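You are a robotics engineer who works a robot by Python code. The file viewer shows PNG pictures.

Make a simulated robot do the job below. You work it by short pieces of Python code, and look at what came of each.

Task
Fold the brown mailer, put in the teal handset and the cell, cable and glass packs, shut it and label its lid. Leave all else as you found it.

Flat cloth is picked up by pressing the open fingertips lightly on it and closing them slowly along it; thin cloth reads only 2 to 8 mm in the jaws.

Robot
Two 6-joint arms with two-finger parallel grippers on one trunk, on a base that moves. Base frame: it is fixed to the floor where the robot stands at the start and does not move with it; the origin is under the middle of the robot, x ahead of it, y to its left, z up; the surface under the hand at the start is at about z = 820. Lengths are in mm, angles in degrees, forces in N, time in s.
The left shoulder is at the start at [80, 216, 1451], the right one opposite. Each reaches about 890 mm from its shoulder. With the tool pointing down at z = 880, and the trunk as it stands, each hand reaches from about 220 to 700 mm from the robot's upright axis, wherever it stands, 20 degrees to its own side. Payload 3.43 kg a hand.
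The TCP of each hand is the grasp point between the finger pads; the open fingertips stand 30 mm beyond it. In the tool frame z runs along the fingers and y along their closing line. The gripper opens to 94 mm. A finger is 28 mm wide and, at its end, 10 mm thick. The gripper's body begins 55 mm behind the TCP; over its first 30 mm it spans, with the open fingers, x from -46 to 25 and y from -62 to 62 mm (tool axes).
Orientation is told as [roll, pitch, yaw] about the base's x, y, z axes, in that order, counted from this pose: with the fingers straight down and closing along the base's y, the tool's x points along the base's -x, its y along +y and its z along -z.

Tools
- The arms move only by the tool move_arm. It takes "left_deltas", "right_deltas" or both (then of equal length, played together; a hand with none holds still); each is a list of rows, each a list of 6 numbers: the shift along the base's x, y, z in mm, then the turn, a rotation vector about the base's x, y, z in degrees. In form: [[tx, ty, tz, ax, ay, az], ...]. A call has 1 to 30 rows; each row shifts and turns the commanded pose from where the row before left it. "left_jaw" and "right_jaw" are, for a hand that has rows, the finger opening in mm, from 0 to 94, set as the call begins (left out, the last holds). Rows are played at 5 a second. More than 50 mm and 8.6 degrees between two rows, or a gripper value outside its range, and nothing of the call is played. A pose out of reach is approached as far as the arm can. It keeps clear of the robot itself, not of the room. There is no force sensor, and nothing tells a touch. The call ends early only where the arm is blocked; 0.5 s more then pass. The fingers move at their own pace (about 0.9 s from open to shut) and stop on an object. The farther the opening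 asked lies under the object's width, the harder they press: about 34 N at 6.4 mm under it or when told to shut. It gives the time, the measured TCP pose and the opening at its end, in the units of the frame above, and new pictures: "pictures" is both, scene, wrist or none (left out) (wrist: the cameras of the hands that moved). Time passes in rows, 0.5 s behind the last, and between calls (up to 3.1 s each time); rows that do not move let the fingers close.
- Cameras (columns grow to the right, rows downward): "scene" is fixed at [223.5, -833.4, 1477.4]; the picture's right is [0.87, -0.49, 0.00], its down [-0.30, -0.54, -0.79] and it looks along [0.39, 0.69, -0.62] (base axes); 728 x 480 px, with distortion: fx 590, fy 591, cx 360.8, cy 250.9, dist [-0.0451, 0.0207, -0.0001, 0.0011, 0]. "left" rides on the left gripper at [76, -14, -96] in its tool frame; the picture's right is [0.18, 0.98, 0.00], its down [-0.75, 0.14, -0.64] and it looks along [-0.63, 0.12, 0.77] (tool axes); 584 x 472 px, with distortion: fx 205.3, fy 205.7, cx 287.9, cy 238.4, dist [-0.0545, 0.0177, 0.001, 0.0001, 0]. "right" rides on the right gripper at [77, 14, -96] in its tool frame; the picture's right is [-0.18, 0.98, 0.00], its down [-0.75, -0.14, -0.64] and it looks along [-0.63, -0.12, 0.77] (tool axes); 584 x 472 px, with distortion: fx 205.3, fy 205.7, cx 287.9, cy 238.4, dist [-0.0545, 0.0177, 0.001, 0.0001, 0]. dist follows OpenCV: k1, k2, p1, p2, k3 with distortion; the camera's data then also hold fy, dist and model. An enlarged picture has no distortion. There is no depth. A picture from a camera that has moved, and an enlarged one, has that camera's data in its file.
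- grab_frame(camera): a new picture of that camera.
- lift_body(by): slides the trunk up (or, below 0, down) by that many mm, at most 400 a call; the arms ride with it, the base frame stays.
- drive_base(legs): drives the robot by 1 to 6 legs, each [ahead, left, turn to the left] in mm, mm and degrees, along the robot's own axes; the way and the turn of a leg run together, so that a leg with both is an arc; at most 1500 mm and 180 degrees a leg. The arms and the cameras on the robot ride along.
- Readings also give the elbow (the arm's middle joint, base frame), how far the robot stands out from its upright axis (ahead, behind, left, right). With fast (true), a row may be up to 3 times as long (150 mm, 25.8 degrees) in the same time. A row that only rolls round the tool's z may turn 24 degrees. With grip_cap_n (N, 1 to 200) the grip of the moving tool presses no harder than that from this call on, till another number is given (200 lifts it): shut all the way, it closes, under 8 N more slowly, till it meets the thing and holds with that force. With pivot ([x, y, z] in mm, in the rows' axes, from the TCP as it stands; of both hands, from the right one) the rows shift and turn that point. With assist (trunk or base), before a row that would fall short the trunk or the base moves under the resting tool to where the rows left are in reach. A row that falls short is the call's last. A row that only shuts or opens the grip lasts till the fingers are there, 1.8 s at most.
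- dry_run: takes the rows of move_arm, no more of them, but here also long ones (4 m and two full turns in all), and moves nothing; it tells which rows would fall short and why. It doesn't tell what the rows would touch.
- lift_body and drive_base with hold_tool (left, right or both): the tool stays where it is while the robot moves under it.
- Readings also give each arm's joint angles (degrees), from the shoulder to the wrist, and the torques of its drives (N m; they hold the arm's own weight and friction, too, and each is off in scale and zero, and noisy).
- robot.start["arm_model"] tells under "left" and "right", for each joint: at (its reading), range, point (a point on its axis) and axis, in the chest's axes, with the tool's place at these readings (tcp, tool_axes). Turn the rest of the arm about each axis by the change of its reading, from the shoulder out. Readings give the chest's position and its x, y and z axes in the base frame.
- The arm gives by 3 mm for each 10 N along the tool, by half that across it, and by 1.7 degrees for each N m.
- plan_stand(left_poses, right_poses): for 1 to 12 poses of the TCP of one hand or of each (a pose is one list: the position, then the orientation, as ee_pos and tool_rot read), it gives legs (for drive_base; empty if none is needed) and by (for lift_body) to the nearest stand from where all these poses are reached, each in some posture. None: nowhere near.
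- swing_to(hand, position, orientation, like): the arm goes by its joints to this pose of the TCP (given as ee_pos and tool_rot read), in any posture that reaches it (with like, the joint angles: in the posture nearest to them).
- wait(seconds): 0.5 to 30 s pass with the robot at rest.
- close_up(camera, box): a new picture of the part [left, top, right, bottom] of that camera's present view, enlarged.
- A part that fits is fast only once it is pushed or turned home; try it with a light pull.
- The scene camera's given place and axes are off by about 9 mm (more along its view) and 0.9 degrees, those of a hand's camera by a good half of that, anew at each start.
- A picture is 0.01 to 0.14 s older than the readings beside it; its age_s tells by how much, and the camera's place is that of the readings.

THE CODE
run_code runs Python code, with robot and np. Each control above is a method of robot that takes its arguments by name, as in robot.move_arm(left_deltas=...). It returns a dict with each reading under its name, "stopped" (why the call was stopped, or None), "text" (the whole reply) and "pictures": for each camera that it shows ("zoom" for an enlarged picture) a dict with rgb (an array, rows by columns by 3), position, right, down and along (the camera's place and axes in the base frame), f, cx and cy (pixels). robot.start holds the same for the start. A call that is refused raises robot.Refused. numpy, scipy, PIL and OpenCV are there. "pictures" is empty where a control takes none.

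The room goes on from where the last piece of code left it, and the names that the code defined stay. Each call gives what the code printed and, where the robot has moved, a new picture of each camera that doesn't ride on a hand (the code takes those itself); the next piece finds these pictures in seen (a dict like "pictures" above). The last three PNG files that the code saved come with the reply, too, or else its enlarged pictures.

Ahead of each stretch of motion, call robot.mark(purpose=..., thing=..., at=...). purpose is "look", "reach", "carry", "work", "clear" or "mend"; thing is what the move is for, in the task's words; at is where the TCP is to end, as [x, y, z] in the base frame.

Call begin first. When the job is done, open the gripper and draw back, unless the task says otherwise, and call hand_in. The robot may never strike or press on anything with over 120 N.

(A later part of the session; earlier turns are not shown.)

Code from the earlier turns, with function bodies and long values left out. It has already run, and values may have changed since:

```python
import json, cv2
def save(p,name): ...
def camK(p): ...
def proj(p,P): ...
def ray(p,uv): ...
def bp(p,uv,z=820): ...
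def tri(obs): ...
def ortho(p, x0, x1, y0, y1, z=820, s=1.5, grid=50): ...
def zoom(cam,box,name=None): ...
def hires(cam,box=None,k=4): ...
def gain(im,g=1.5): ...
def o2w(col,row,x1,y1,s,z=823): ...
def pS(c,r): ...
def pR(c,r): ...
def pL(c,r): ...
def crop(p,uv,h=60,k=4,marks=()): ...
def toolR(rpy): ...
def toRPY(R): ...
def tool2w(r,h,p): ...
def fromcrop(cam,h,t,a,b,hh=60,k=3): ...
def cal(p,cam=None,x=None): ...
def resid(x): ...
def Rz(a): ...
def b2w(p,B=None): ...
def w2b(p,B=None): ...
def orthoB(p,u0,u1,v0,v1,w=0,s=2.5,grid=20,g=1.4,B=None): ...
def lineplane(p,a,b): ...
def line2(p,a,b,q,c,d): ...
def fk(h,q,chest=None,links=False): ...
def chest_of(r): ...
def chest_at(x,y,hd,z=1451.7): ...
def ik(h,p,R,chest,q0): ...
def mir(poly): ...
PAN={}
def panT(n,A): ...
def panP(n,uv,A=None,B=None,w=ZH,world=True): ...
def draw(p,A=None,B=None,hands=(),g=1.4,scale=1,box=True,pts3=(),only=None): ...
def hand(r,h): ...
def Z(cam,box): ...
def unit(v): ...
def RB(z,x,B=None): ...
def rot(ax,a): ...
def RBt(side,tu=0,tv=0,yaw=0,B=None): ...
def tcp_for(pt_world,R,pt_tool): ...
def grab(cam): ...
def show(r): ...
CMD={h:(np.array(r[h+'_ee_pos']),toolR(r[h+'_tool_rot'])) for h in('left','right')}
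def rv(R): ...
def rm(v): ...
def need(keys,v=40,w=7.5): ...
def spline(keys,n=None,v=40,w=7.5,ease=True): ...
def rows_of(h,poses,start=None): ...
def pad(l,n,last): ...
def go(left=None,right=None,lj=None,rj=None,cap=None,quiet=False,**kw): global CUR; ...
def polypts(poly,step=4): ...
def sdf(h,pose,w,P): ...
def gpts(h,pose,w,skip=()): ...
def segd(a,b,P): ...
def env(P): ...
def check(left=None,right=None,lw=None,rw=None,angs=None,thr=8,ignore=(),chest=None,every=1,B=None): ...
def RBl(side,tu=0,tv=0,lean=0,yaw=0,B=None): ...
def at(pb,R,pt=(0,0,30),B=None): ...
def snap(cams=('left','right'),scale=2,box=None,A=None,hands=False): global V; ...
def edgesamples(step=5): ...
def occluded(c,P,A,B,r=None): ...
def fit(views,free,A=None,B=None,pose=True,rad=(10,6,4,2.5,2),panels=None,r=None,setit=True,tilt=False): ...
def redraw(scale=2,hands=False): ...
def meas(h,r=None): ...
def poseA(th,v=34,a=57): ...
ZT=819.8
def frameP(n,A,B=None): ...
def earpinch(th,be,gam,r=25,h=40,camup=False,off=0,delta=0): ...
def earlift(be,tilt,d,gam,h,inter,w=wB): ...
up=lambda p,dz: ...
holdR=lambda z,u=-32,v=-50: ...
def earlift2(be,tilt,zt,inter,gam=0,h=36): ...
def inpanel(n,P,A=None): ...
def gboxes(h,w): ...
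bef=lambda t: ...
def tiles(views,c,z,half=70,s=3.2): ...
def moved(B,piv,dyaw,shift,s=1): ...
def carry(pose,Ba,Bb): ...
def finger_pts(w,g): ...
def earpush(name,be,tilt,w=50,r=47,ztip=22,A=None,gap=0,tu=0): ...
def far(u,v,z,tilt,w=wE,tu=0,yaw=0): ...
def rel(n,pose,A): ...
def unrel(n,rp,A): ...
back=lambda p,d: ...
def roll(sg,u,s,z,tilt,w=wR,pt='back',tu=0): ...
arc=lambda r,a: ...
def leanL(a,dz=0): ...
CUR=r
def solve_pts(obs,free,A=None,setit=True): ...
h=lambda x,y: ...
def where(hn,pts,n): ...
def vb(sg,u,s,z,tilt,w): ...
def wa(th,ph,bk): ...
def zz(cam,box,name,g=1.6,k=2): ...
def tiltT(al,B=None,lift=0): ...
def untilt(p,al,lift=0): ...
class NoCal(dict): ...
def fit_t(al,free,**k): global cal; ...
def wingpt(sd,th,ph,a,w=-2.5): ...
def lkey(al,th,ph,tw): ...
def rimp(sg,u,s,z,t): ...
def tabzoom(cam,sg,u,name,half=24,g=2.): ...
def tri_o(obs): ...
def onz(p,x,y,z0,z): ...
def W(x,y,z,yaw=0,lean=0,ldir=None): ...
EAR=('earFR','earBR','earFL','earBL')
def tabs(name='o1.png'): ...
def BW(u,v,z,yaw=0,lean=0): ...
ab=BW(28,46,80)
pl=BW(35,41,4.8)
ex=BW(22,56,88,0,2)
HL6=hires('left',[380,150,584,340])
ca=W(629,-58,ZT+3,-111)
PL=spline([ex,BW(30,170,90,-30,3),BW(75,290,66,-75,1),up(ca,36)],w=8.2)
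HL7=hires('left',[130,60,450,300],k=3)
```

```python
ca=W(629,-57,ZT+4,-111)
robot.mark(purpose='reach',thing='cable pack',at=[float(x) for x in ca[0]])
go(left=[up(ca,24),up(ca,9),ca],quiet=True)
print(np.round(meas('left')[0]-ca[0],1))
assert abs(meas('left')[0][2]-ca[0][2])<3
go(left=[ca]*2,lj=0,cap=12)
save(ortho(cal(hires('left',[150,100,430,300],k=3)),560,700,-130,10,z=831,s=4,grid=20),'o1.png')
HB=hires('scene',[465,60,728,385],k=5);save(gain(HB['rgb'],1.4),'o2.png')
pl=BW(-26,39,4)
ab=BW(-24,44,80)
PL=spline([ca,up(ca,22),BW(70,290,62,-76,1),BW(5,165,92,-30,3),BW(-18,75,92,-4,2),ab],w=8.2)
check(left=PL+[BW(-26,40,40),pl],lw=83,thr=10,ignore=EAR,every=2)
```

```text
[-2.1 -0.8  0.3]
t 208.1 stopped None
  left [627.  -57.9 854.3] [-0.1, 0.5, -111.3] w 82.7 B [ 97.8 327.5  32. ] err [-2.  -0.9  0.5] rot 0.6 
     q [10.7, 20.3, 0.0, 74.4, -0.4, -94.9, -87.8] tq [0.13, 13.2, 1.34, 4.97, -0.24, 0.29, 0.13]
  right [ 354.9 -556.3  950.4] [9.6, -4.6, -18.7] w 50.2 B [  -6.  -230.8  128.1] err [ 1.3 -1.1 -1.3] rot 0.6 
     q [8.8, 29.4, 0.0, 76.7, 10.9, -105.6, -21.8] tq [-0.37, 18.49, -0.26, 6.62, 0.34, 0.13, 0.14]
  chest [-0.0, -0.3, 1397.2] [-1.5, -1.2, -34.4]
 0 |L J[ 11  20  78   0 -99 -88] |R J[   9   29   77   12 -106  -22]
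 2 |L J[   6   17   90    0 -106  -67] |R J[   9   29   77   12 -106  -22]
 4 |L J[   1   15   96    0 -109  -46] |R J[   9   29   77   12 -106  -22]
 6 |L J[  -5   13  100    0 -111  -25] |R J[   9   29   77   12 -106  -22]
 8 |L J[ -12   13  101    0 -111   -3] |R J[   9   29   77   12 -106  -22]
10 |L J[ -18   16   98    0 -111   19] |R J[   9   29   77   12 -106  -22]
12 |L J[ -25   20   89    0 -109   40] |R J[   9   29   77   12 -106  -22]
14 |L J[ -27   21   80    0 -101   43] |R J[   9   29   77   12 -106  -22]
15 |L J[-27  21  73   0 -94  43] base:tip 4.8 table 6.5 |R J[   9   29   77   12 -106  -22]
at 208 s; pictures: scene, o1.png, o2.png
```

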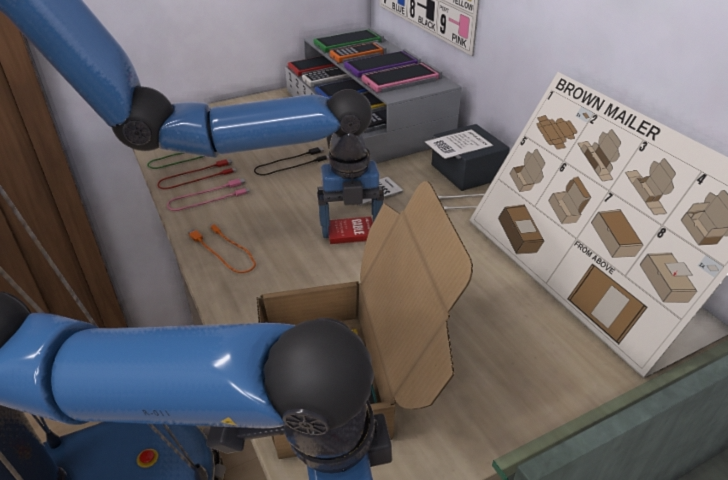

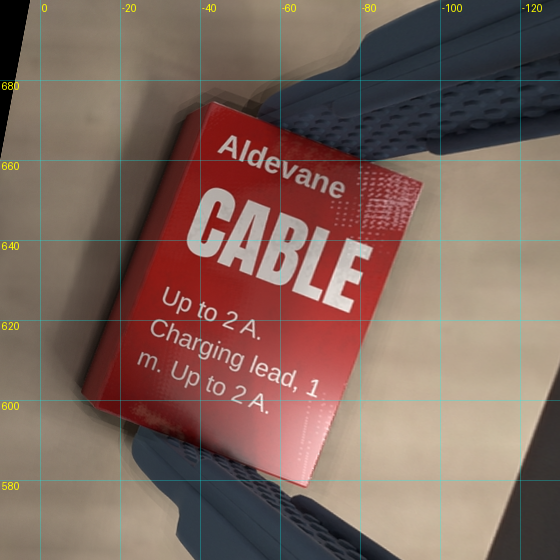

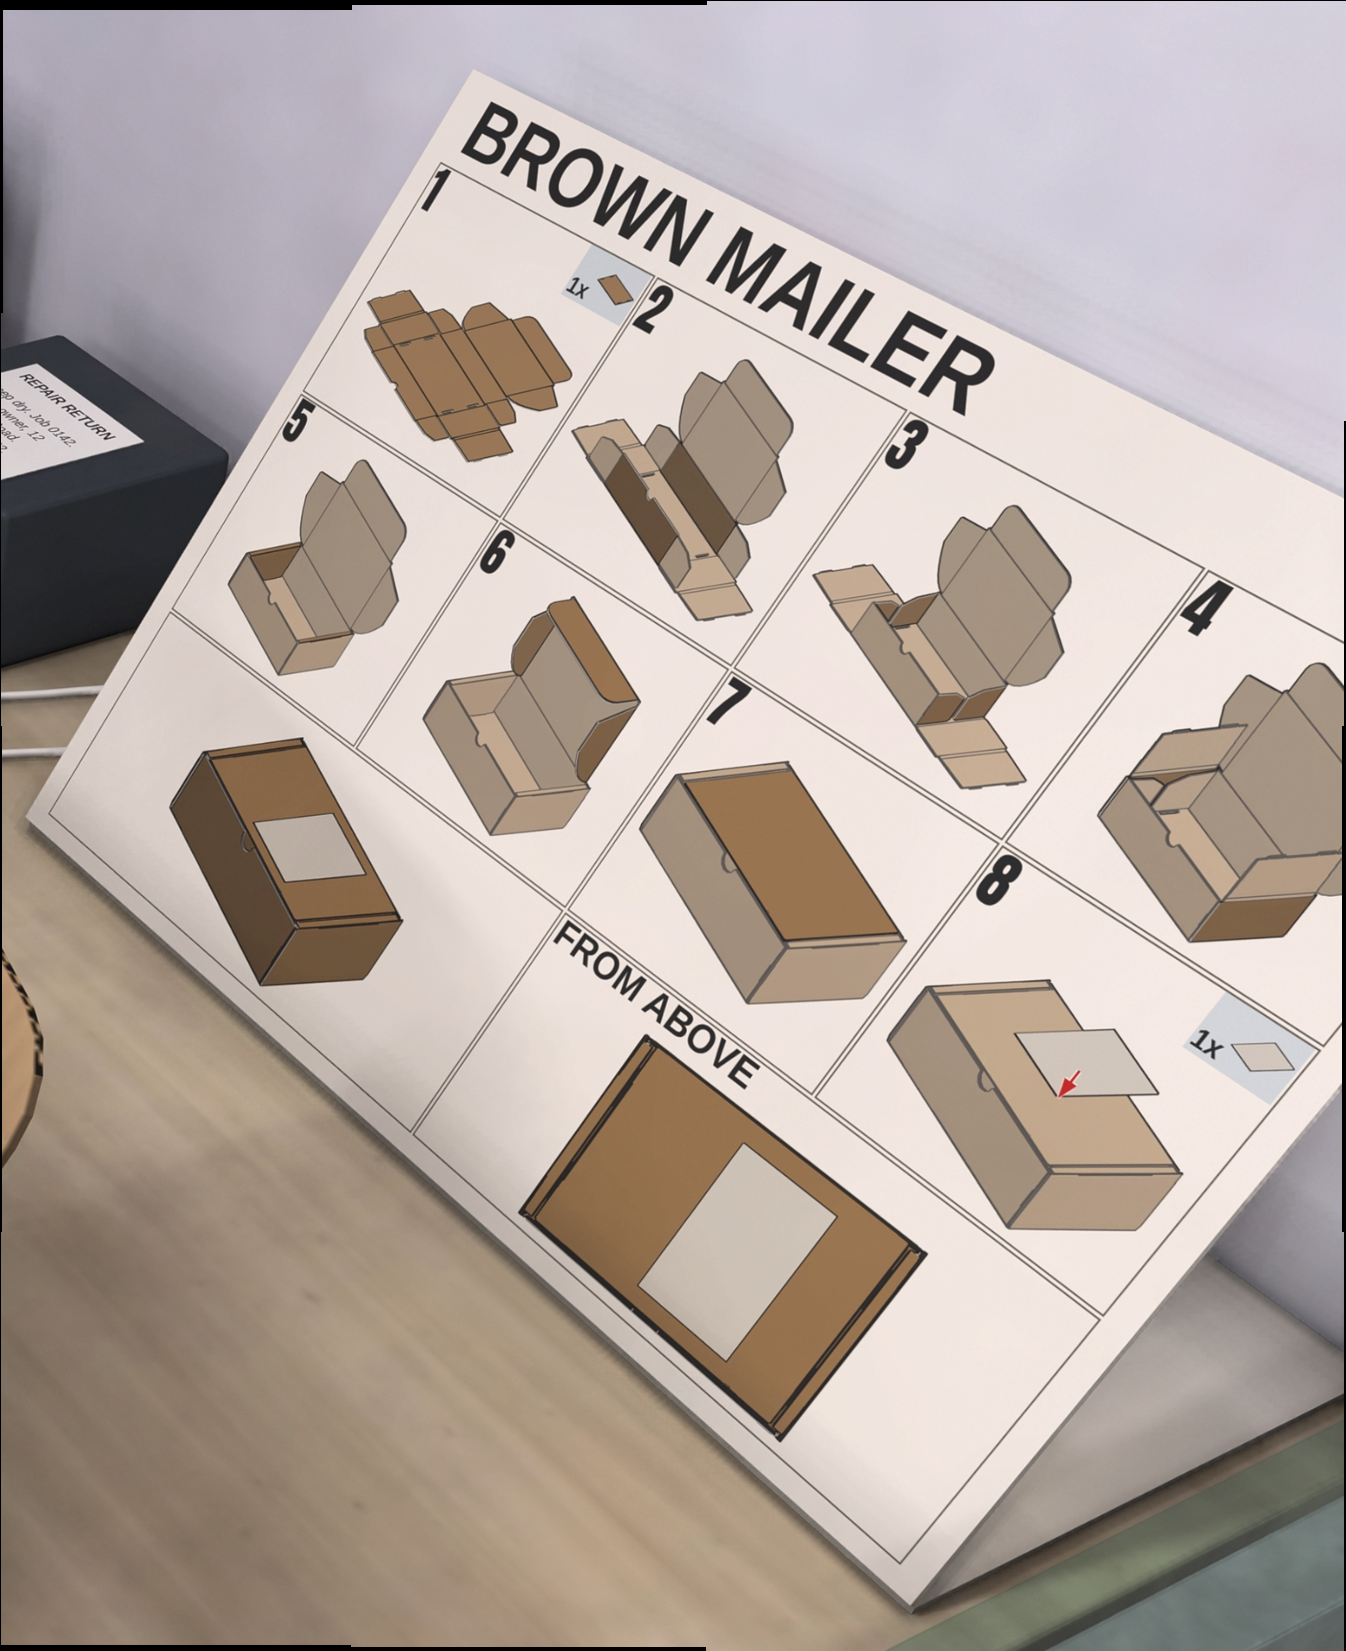

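```python
pl=BW(-20,39,4.8)
ab=BW(-19,43,80)
PL=spline([ca,up(ca,22),BW(70,290,62,-76,1),BW(8,165,92,-30,3),BW(-14,75,92,-4,2),ab],w=8.2)
robot.mark(purpose='carry',thing='cable pack',at=[float(x) for x in pl[0]])
go(left=PL)
V={c:grab(c) for c in('left',)}
redraw()
Hm=cv2.getPerspectiveTransform(np.float32([(647,1035),(927,1254),(780,1441),(519,1213)]),np.float32([(73,114.25),(73,-114.25),(-73,-114.25),(-73,114.25)]))
LB=cv2.perspectiveTransform(np.float32([[(744,1143),(837,1217),(727,1361),(638,1285),(633,1310),(657,1331)]]),Hm)[0];print(LB,LB[:4].mean(0))
```

```text
t 211.4 stopped None
  left [ 425.8 -293.4  931.3] [0.2, 0.2, -18.3] w 82.7 B [-20.3  41.1 109. ] err [-1.8 -1.4 -1. ] rot 0.3 
     q [-26.5, 22.8, 0.0, 84.6, 0.1, -107.6, 42.4] tq [0.36, 13.92, 1.29, 5.7, -0.22, 0.23, 0.07]
  right [ 355.1 -556.4  950.2] [9.6, -4.6, -18.7] w 50.2 B [  -5.8 -230.9  127.9] err [ 1.5 -1.2 -1.5] rot 0.6 
     q [8.8, 29.4, 0.0, 76.7, 10.9, -105.6, -21.8] tq [-0.42, 18.86, -0.39, 6.31, 0.41, 0.1, 0.14]
  chest [0.3, -0.5, 1397.2] [-1.5, -1.2, -34.4]
[[ 57.09  18.06]
 [ 56.92 -57.56]
 [-56.65 -57.86]
 [-57.06  18.15]
 [-71.71  10.83]
 [-71.74 -10.23]] [  0.07 -19.8 ]
at 211 s; pictures: scene, o1.png
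```

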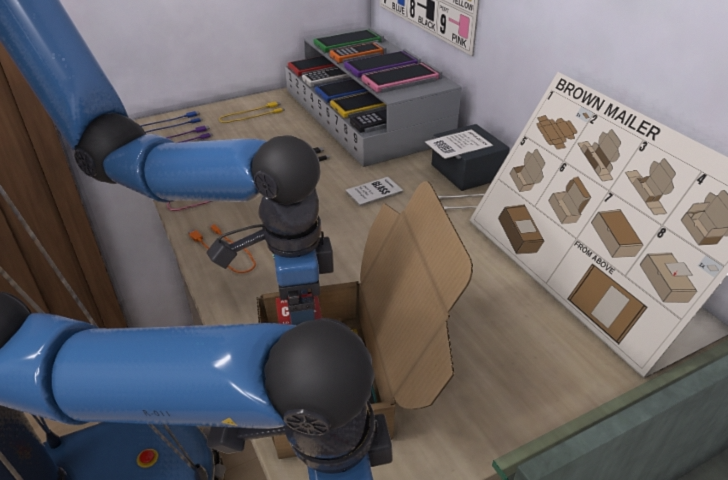

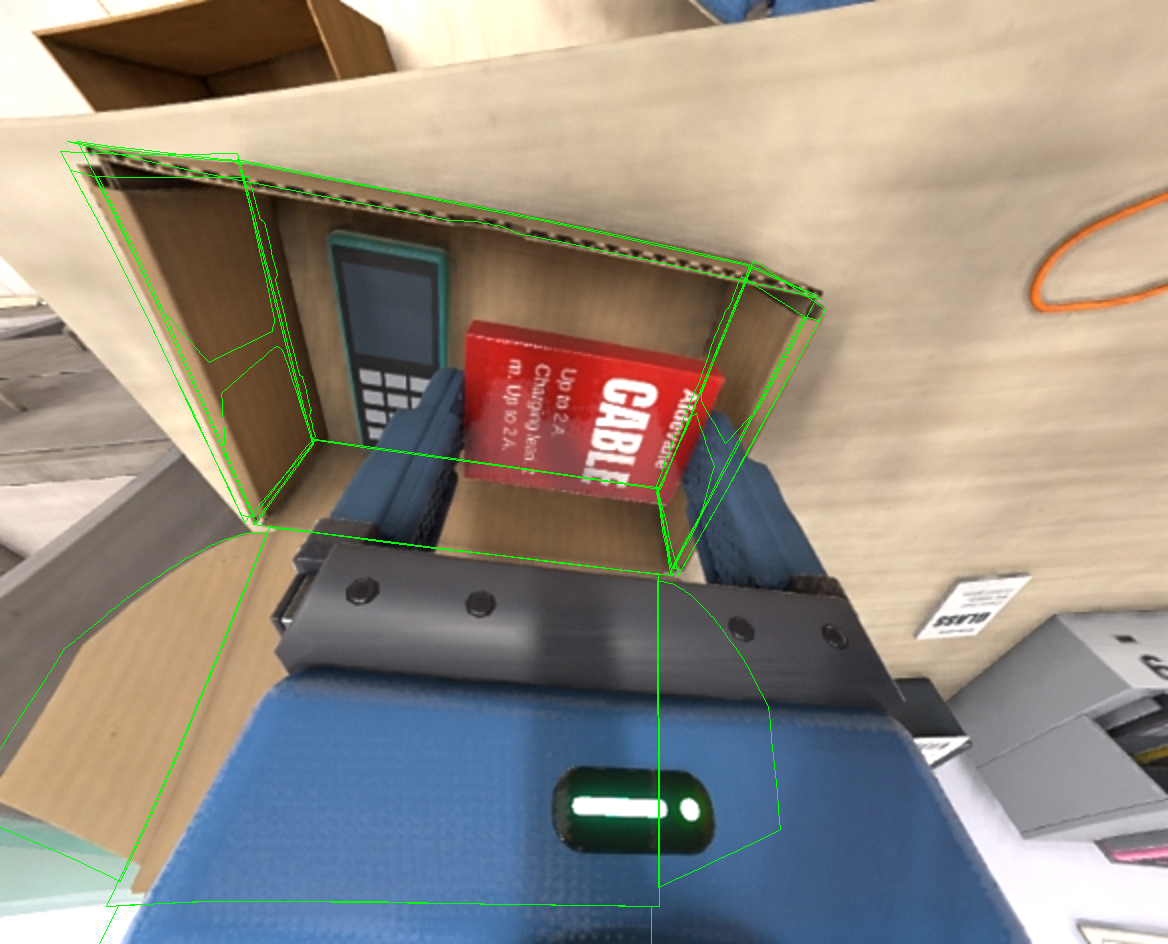

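```python
pl=BW(-20.5,40,5.3)
robot.mark(purpose='carry',thing='cable pack',at=[float(x) for x in pl[0]])
go(left=spline([CMD['left'],BW(-20.5,40,42),pl],4),quiet=True)
print(np.round(meas('left')[0]-pl[0],1),np.round(w2b(meas('left')[0]),1))
assert abs(meas('left')[0][2]-pl[0][2])<3.5
ex=BW(-12,52,86,0,2)
robot.mark(purpose='clear',thing='cable pack',at=[float(x) for x in ex[0]])
go(left=[pl,pl]+spline([pl,BW(-20,40,35),BW(-18,41,70,0,1),ex],4),lj=90,quiet=True)
save(cv2.resize(gain(grab('left')['rgb'],1.2),None,fx=2,fy=2),'o1.png')
gl=W(734,42,ZT+1,0)
PL=spline([ex,BW(15,170,88,3,3),W(670,-30,ZT+58,-4,1),up(gl,34)],v=46)
check(left=PL+[gl],lw=90,thr=15,ignore=EAR,every=3)
```

```text
[-1.1 -0.9 -1.6] [-21.2  38.8  33.7]
 0 |L J[ -22   19   92    0 -108   39] |R J[   9   29   77   12 -106  -22]
 3 |L J[  -6   14   99    0 -110   27] |R J[   9   29   77   12 -106  -22]
 6 |L J[  10   21   85    0 -104   18] |R J[   9   29   77   12 -106  -22]
 9 |L J[ 23  32  61   0 -93  10] |R J[   9   29   77   12 -106  -22]
11 |L J[ 25  36  48   0 -84   9] table 1.0 |R J[   9   29   77   12 -106  -22]
at 214 s; pictures: scene, o1.png
```

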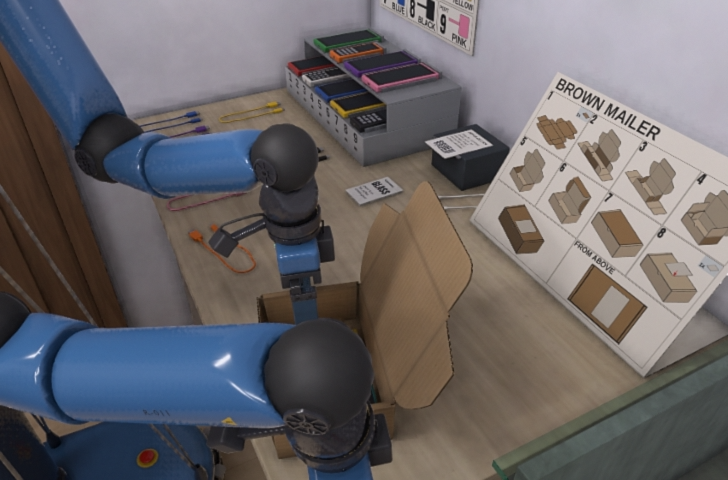

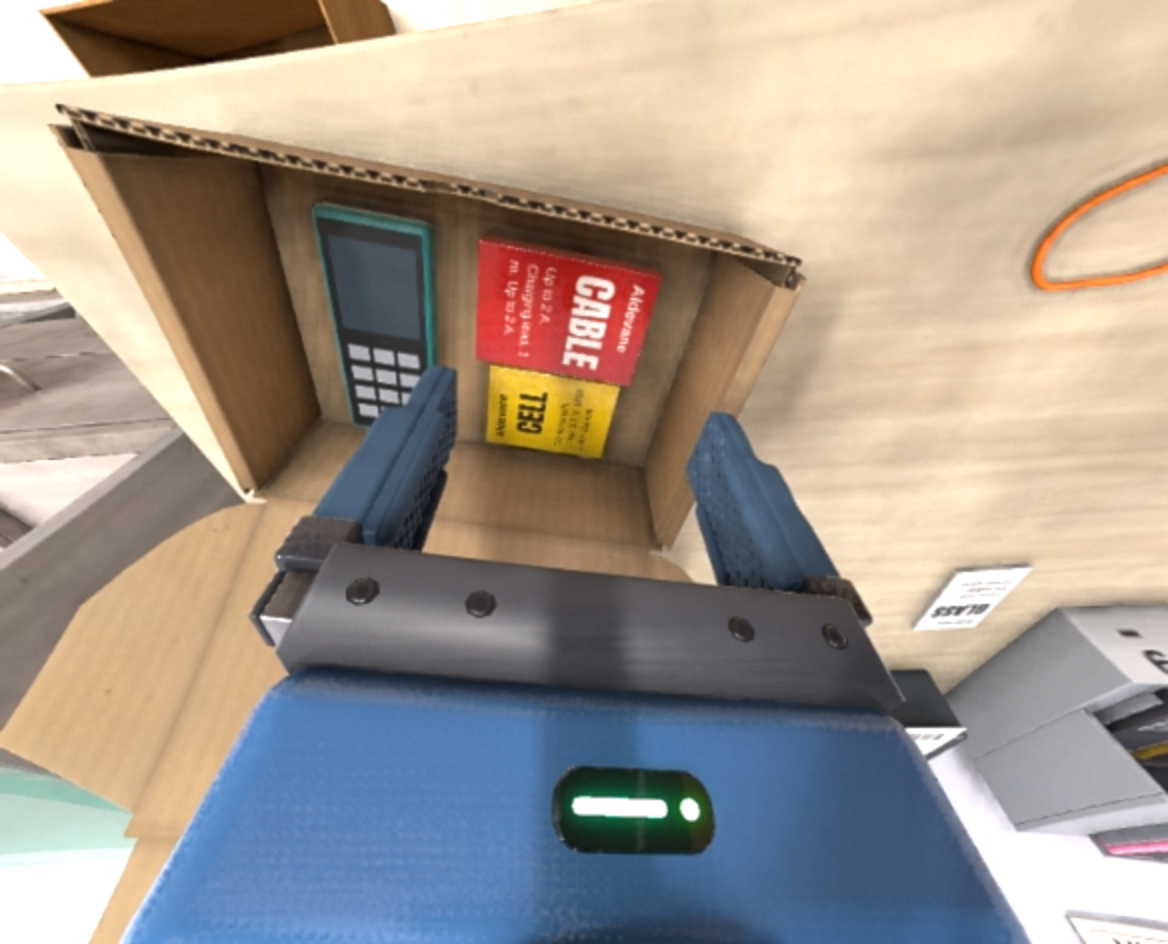

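```python
robot.mark(purpose='reach',thing='glass pack',at=[float(x) for x in gl[0]])
go(left=PL,lj=78)
HL8=hires('left',[130,40,470,330],k=4)
save(ortho(cal(HL8),660,860,-60,140,z=824,s=4,grid=20),'o1.png')
save(cv2.resize(gain(grab('left')['rgb'],1.2),None,fx=2,fy=2),'o2.png')
HP=hires('scene',[405,110,525,200],k=6);save(gain(cv2.resize(HP['rgb'],None,fx=1.5,fy=1.5),1.4),'o3.png')
```

```text
t 217.1 stopped None
  left [730.5  42.6 884.8] [0.0, 0.4, -0.4] w 77.7 B [164.9 455.1  62.5] err [-3.5  0.6  0. ] rot 0.6 
     q [25.0, 34.2, 0.0, 57.5, 0.2, -92.0, 9.0] tq [-0.21, 16.15, 1.31, 5.83, -0.38, 0.22, 0.19]
  right [ 354.7 -556.4  950.2] [9.6, -4.6, -18.7] w 50.2 B [  -6.2 -231.   127.9] err [ 1.1 -1.2 -1.5] rot 0.6 
     q [8.8, 29.4, 0.0, 76.7, 10.9, -105.6, -21.8] tq [-0.59, 19.1, -0.2, 6.41, 0.36, 0.11, 0.14]
  chest [-0.1, -0.6, 1397.2] [-1.5, -1.2, -34.4]
at 217 s; pictures: scene, o1.png, o2.png, o3.png
```

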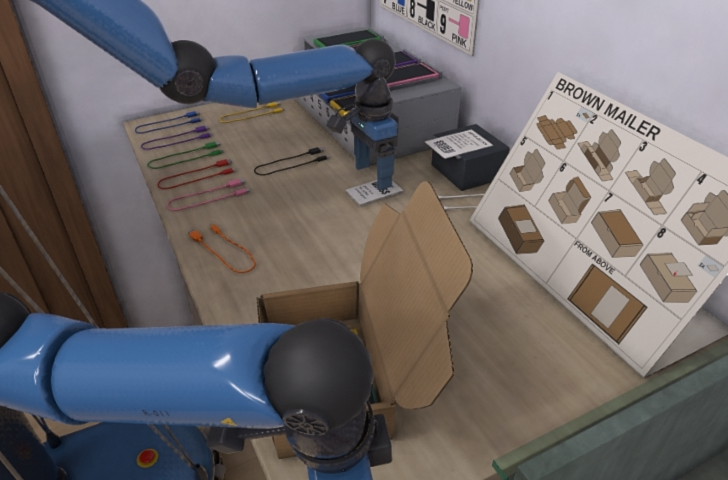

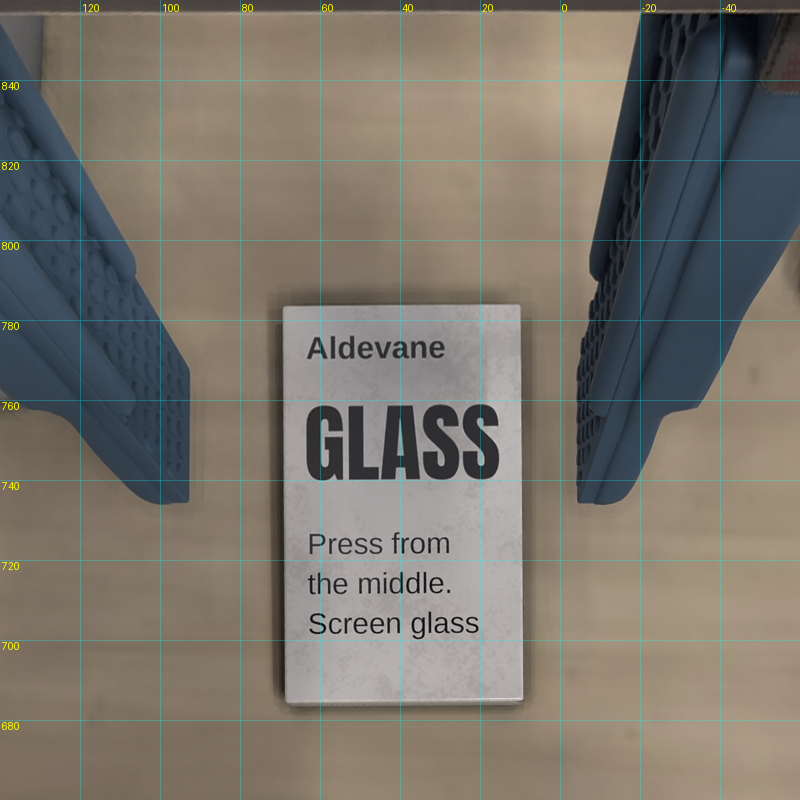

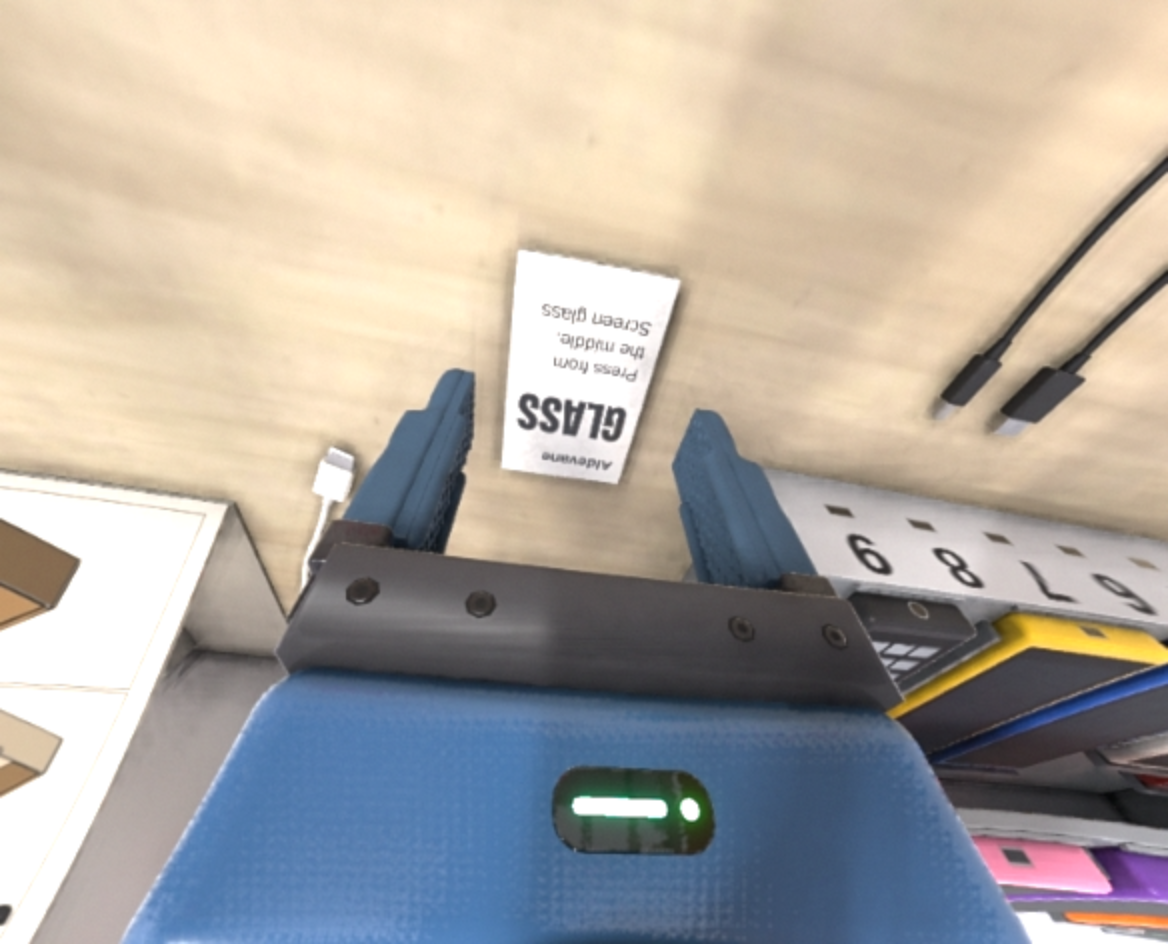

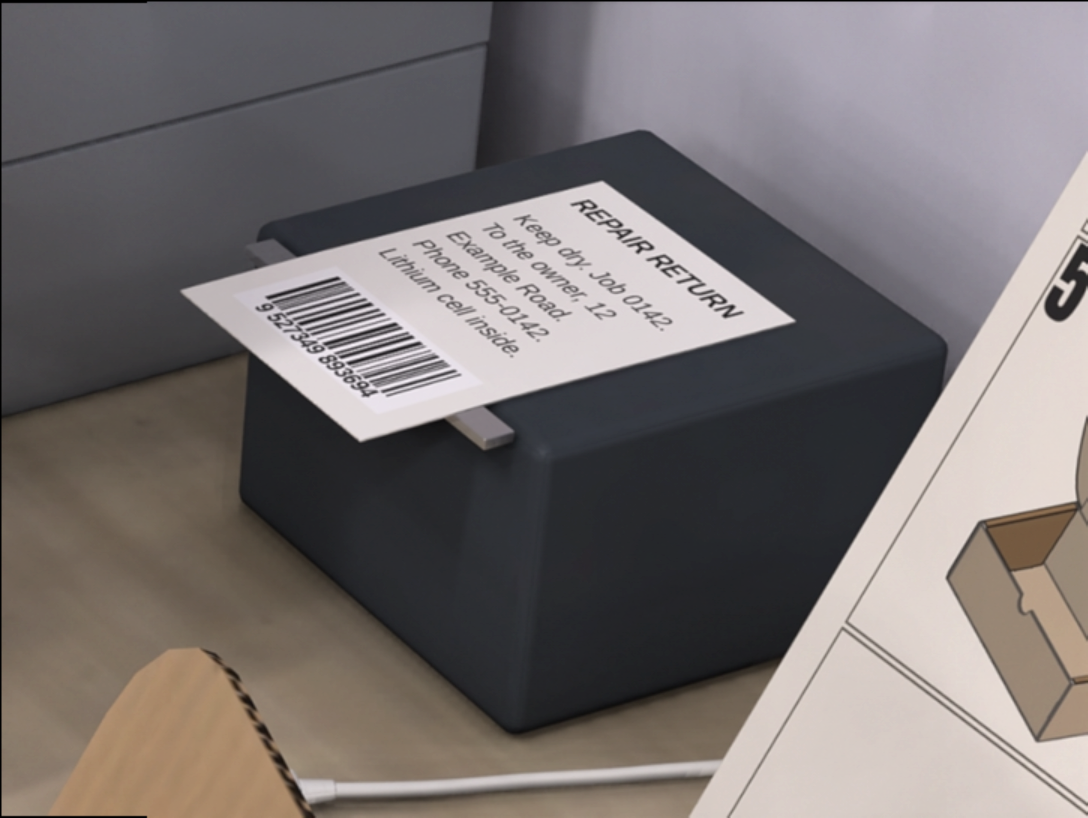

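```python
gl=W(737,39,ZT+0.3,0.5)
robot.mark(purpose='reach',thing='glass pack',at=[float(x) for x in gl[0]])
go(left=[up(gl,20),up(gl,6),gl],quiet=True)
print(np.round(meas('left')[0]-gl[0],1))
assert abs(meas('left')[0][2]-gl[0][2])<2.2
go(left=[gl]*2,lj=0,cap=9)
save(ortho(cal(hires('left',[150,80,430,300],k=3)),670,810,-30,110,z=824,s=4,grid=20),'o1.png')
save(gain(Z('scene',[335,160,415,215])['rgb'],1.5),'o2.png')
```

```text
[-2.8  1.5 -0.6]
t 220.1 stopped None
  left [734.7  40.1 849.5] [0.0, 0.3, 0.2] w 59.1 B [169.7 454.1  27.2] err [-2.3  1.1 -0.6] rot 0.4 
     q [24.6, 36.6, 0.0, 47.0, 0.1, -83.8, 9.9] tq [0.02, 16.63, 1.32, 5.2, -0.25, 0.23, 0.13]
  right [ 354.9 -556.3  950.4] [9.6, -4.6, -18.7] w 50.2 B [  -6.  -230.8  128.1] err [ 1.3 -1.1 -1.3] rot 0.6 
     q [8.8, 29.4, 0.0, 76.7, 10.9, -105.6, -21.8] tq [-0.47, 18.61, -0.13, 6.62, 0.37, 0.07, 0.11]
  chest [-0.0, -0.4, 1397.2] [-1.5, -1.2, -34.4]
at 220 s; pictures: scene, o1.png, o2.png
```

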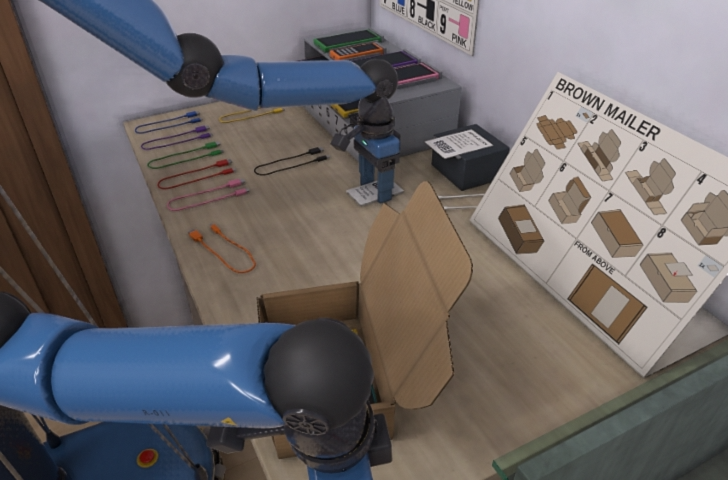

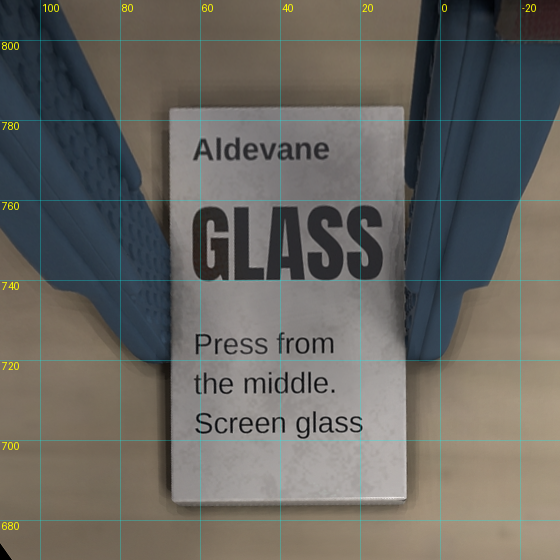

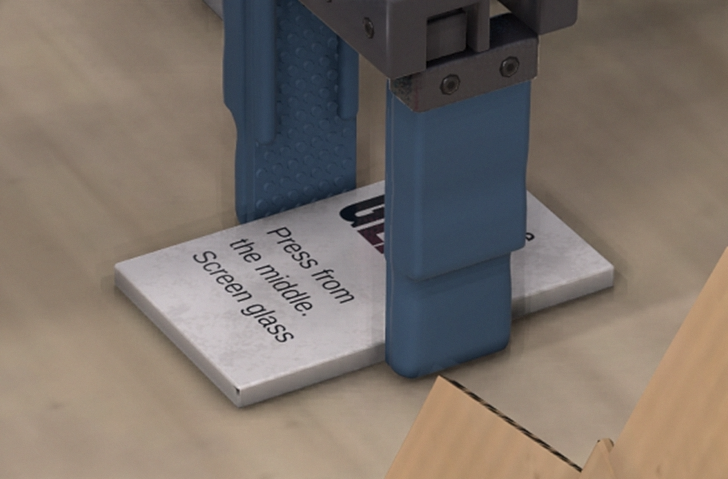

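```python
ab=BW(6,-44,74)
PL=spline([gl,up(gl,24),W(660,-40,ZT+70,-5,1),BW(5,165,90,2,3),BW(4,20,92,0,2),ab],v=46)
pl=BW(7,-49,14)
check(left=PL+[pl],lw=60,thr=10,ignore=EAR,every=3)
robot.mark(purpose='carry',thing='glass pack',at=[float(x) for x in pl[0]])
go(left=PL)
V={c:grab(c) for c in('left','right')}
redraw()
```

```text
0 |L J[ 25  36  53   0 -88  10] |R J[   9   29   77   12 -106  -22]
 3 |L J[  15   25   79    0 -103   15] |R J[   9   29   77   12 -106  -22]
 6 |L J[   2   16   96    0 -110   22] |R J[   9   29   77   12 -106  -22]
 9 |L J[ -13   13  100    0 -111   31] |R J[   9   29   77   12 -106  -22]
12 |L J[ -24   24   85    0 -107   41] |R J[   9   29   77   12 -106  -22]
15 |L J[-31  37  60   0 -97  47] |R J[   9   29   77   12 -106  -22]
16 |L J[-31  40  44   0 -84  47] |R J[   9   29   77   12 -106  -22]
t 223.8 stopped None
  left [ 422.7 -382.   925.5] [0.3, 0.4, -18.2] w 59.1 B [  4.3 -44.1 103.2] err [-1.7  0.5 -0.8] rot 0.5 
     q [-31.1, 36.9, 0.0, 60.0, 0.2, -97.3, 47.3] tq [0.69, 16.97, 1.3, 5.76, -0.18, 0.17, 0.08]
  right [ 355.  -556.4  950.2] [9.6, -4.6, -18.7] w 50.2 B [  -5.9 -230.9  127.9] err [ 1.4 -1.2 -1.5] rot 0.6 
     q [8.8, 29.4, 0.0, 76.7, 10.9, -105.6, -21.8] tq [-0.07, 18.8, -0.18, 6.17, 0.41, 0.09, 0.13]
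  chest [0.2, -0.5, 1397.2] [-1.5, -1.2, -34.4]
at 224 s; pictures: scene, o1.png, o2.png
```

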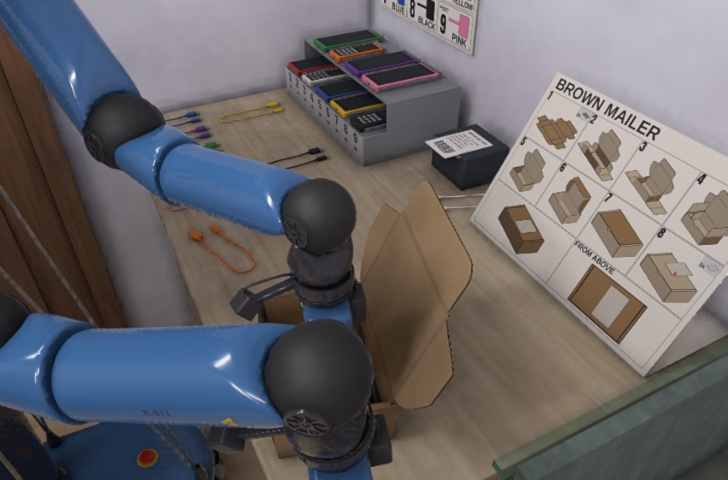

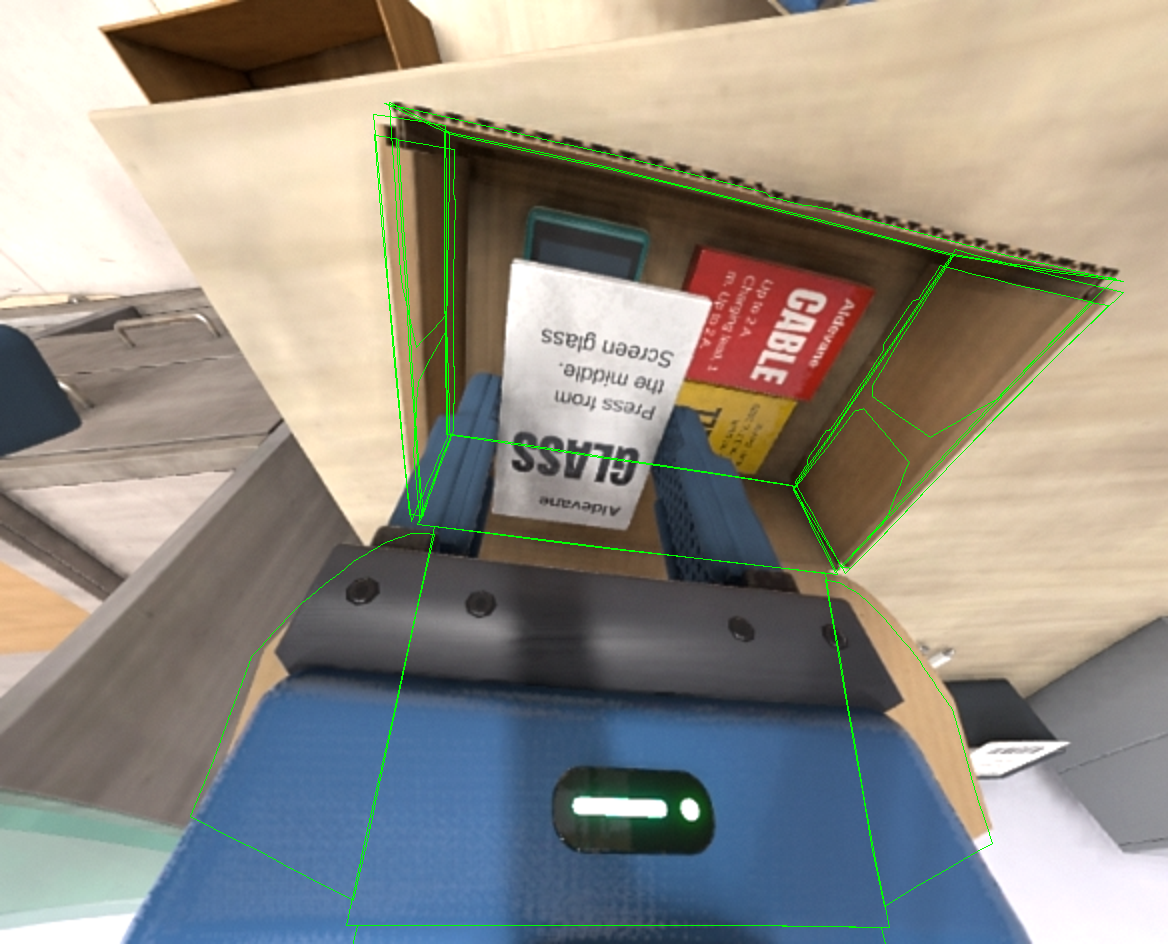

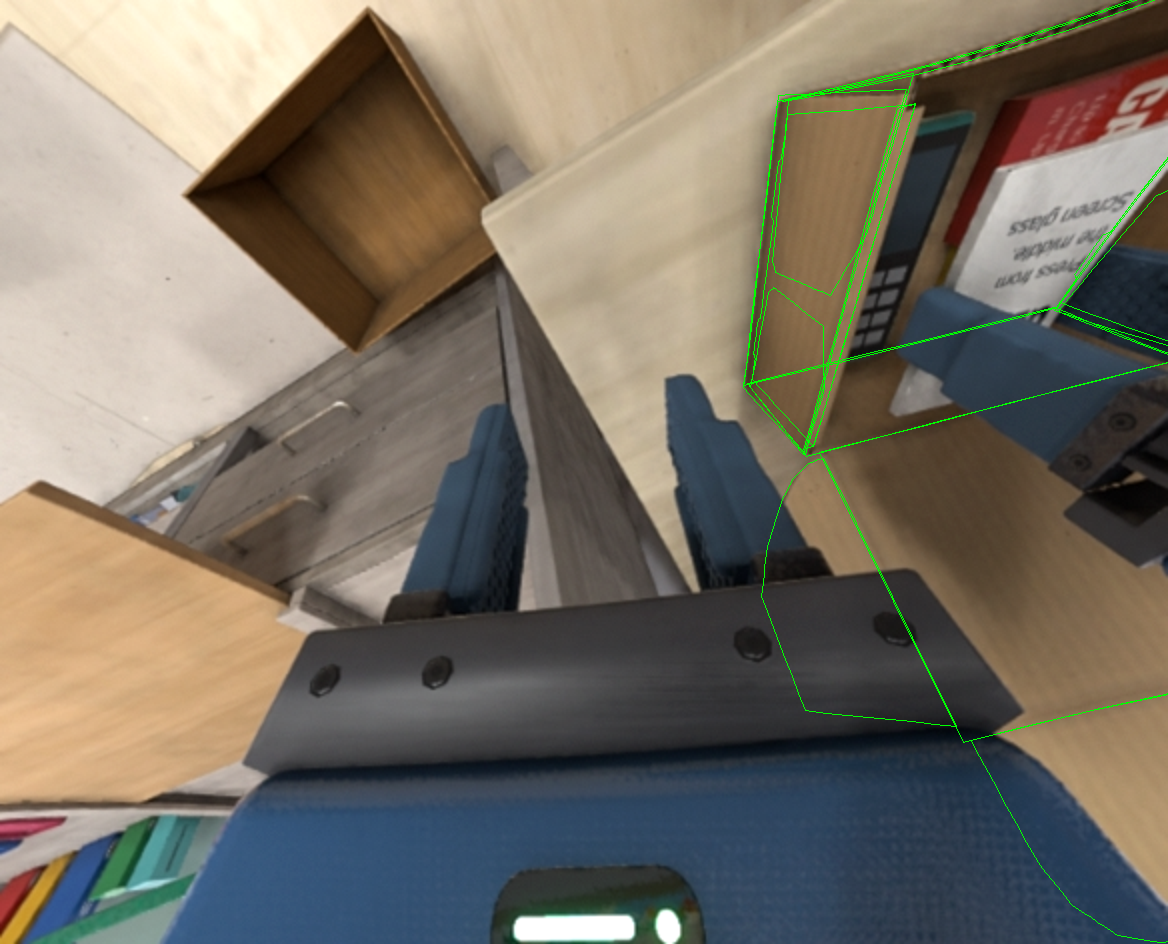

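```python
pl=BW(7.5,-48,13.2)
robot.mark(purpose='carry',thing='glass pack',at=[float(x) for x in pl[0]])
go(left=[BW(7,-47,48),BW(7.5,-48,22),BW(7.5,-48,15),pl],quiet=True)
print(np.round(meas('left')[0]-pl[0],1),np.round(w2b(meas('left')[0]),1),CUR['left_gripper_width'])
ex=BW(4,-15,92,0,2)
robot.mark(purpose='clear',thing='glass pack',at=[float(x) for x in ex[0]])
go(left=[pl,pl]+spline([pl,BW(7.5,-48,40),BW(6,-42,74,0,1),ex],4),lj=67,quiet=True)
V={c:grab(c) for c in('left','right')};V['zoom']=Z('scene',[230,150,500,470])
fit(list(V.values()),['front','back','lid','tuck','dustL','dustR'],panels=[n for n in PAN if n[:2] not in('ea','in','ri')],rad=(4,3,2,2))
redraw()
```

```text
[-0.5  1.   0.4] [  6.7 -47.2  43.6] 59.1
fit c [ 432.1 -338.7  822.3] yaw -17.9 {'front': 86.0, 'back': 86.6, 'lid': -21.8, 'tuck': 0.0, 'dustL': 1.8, 'dustR': 1.9} med 0.27 936
at 227 s; pictures: scene, o1.png, o2.png, o3.png
```

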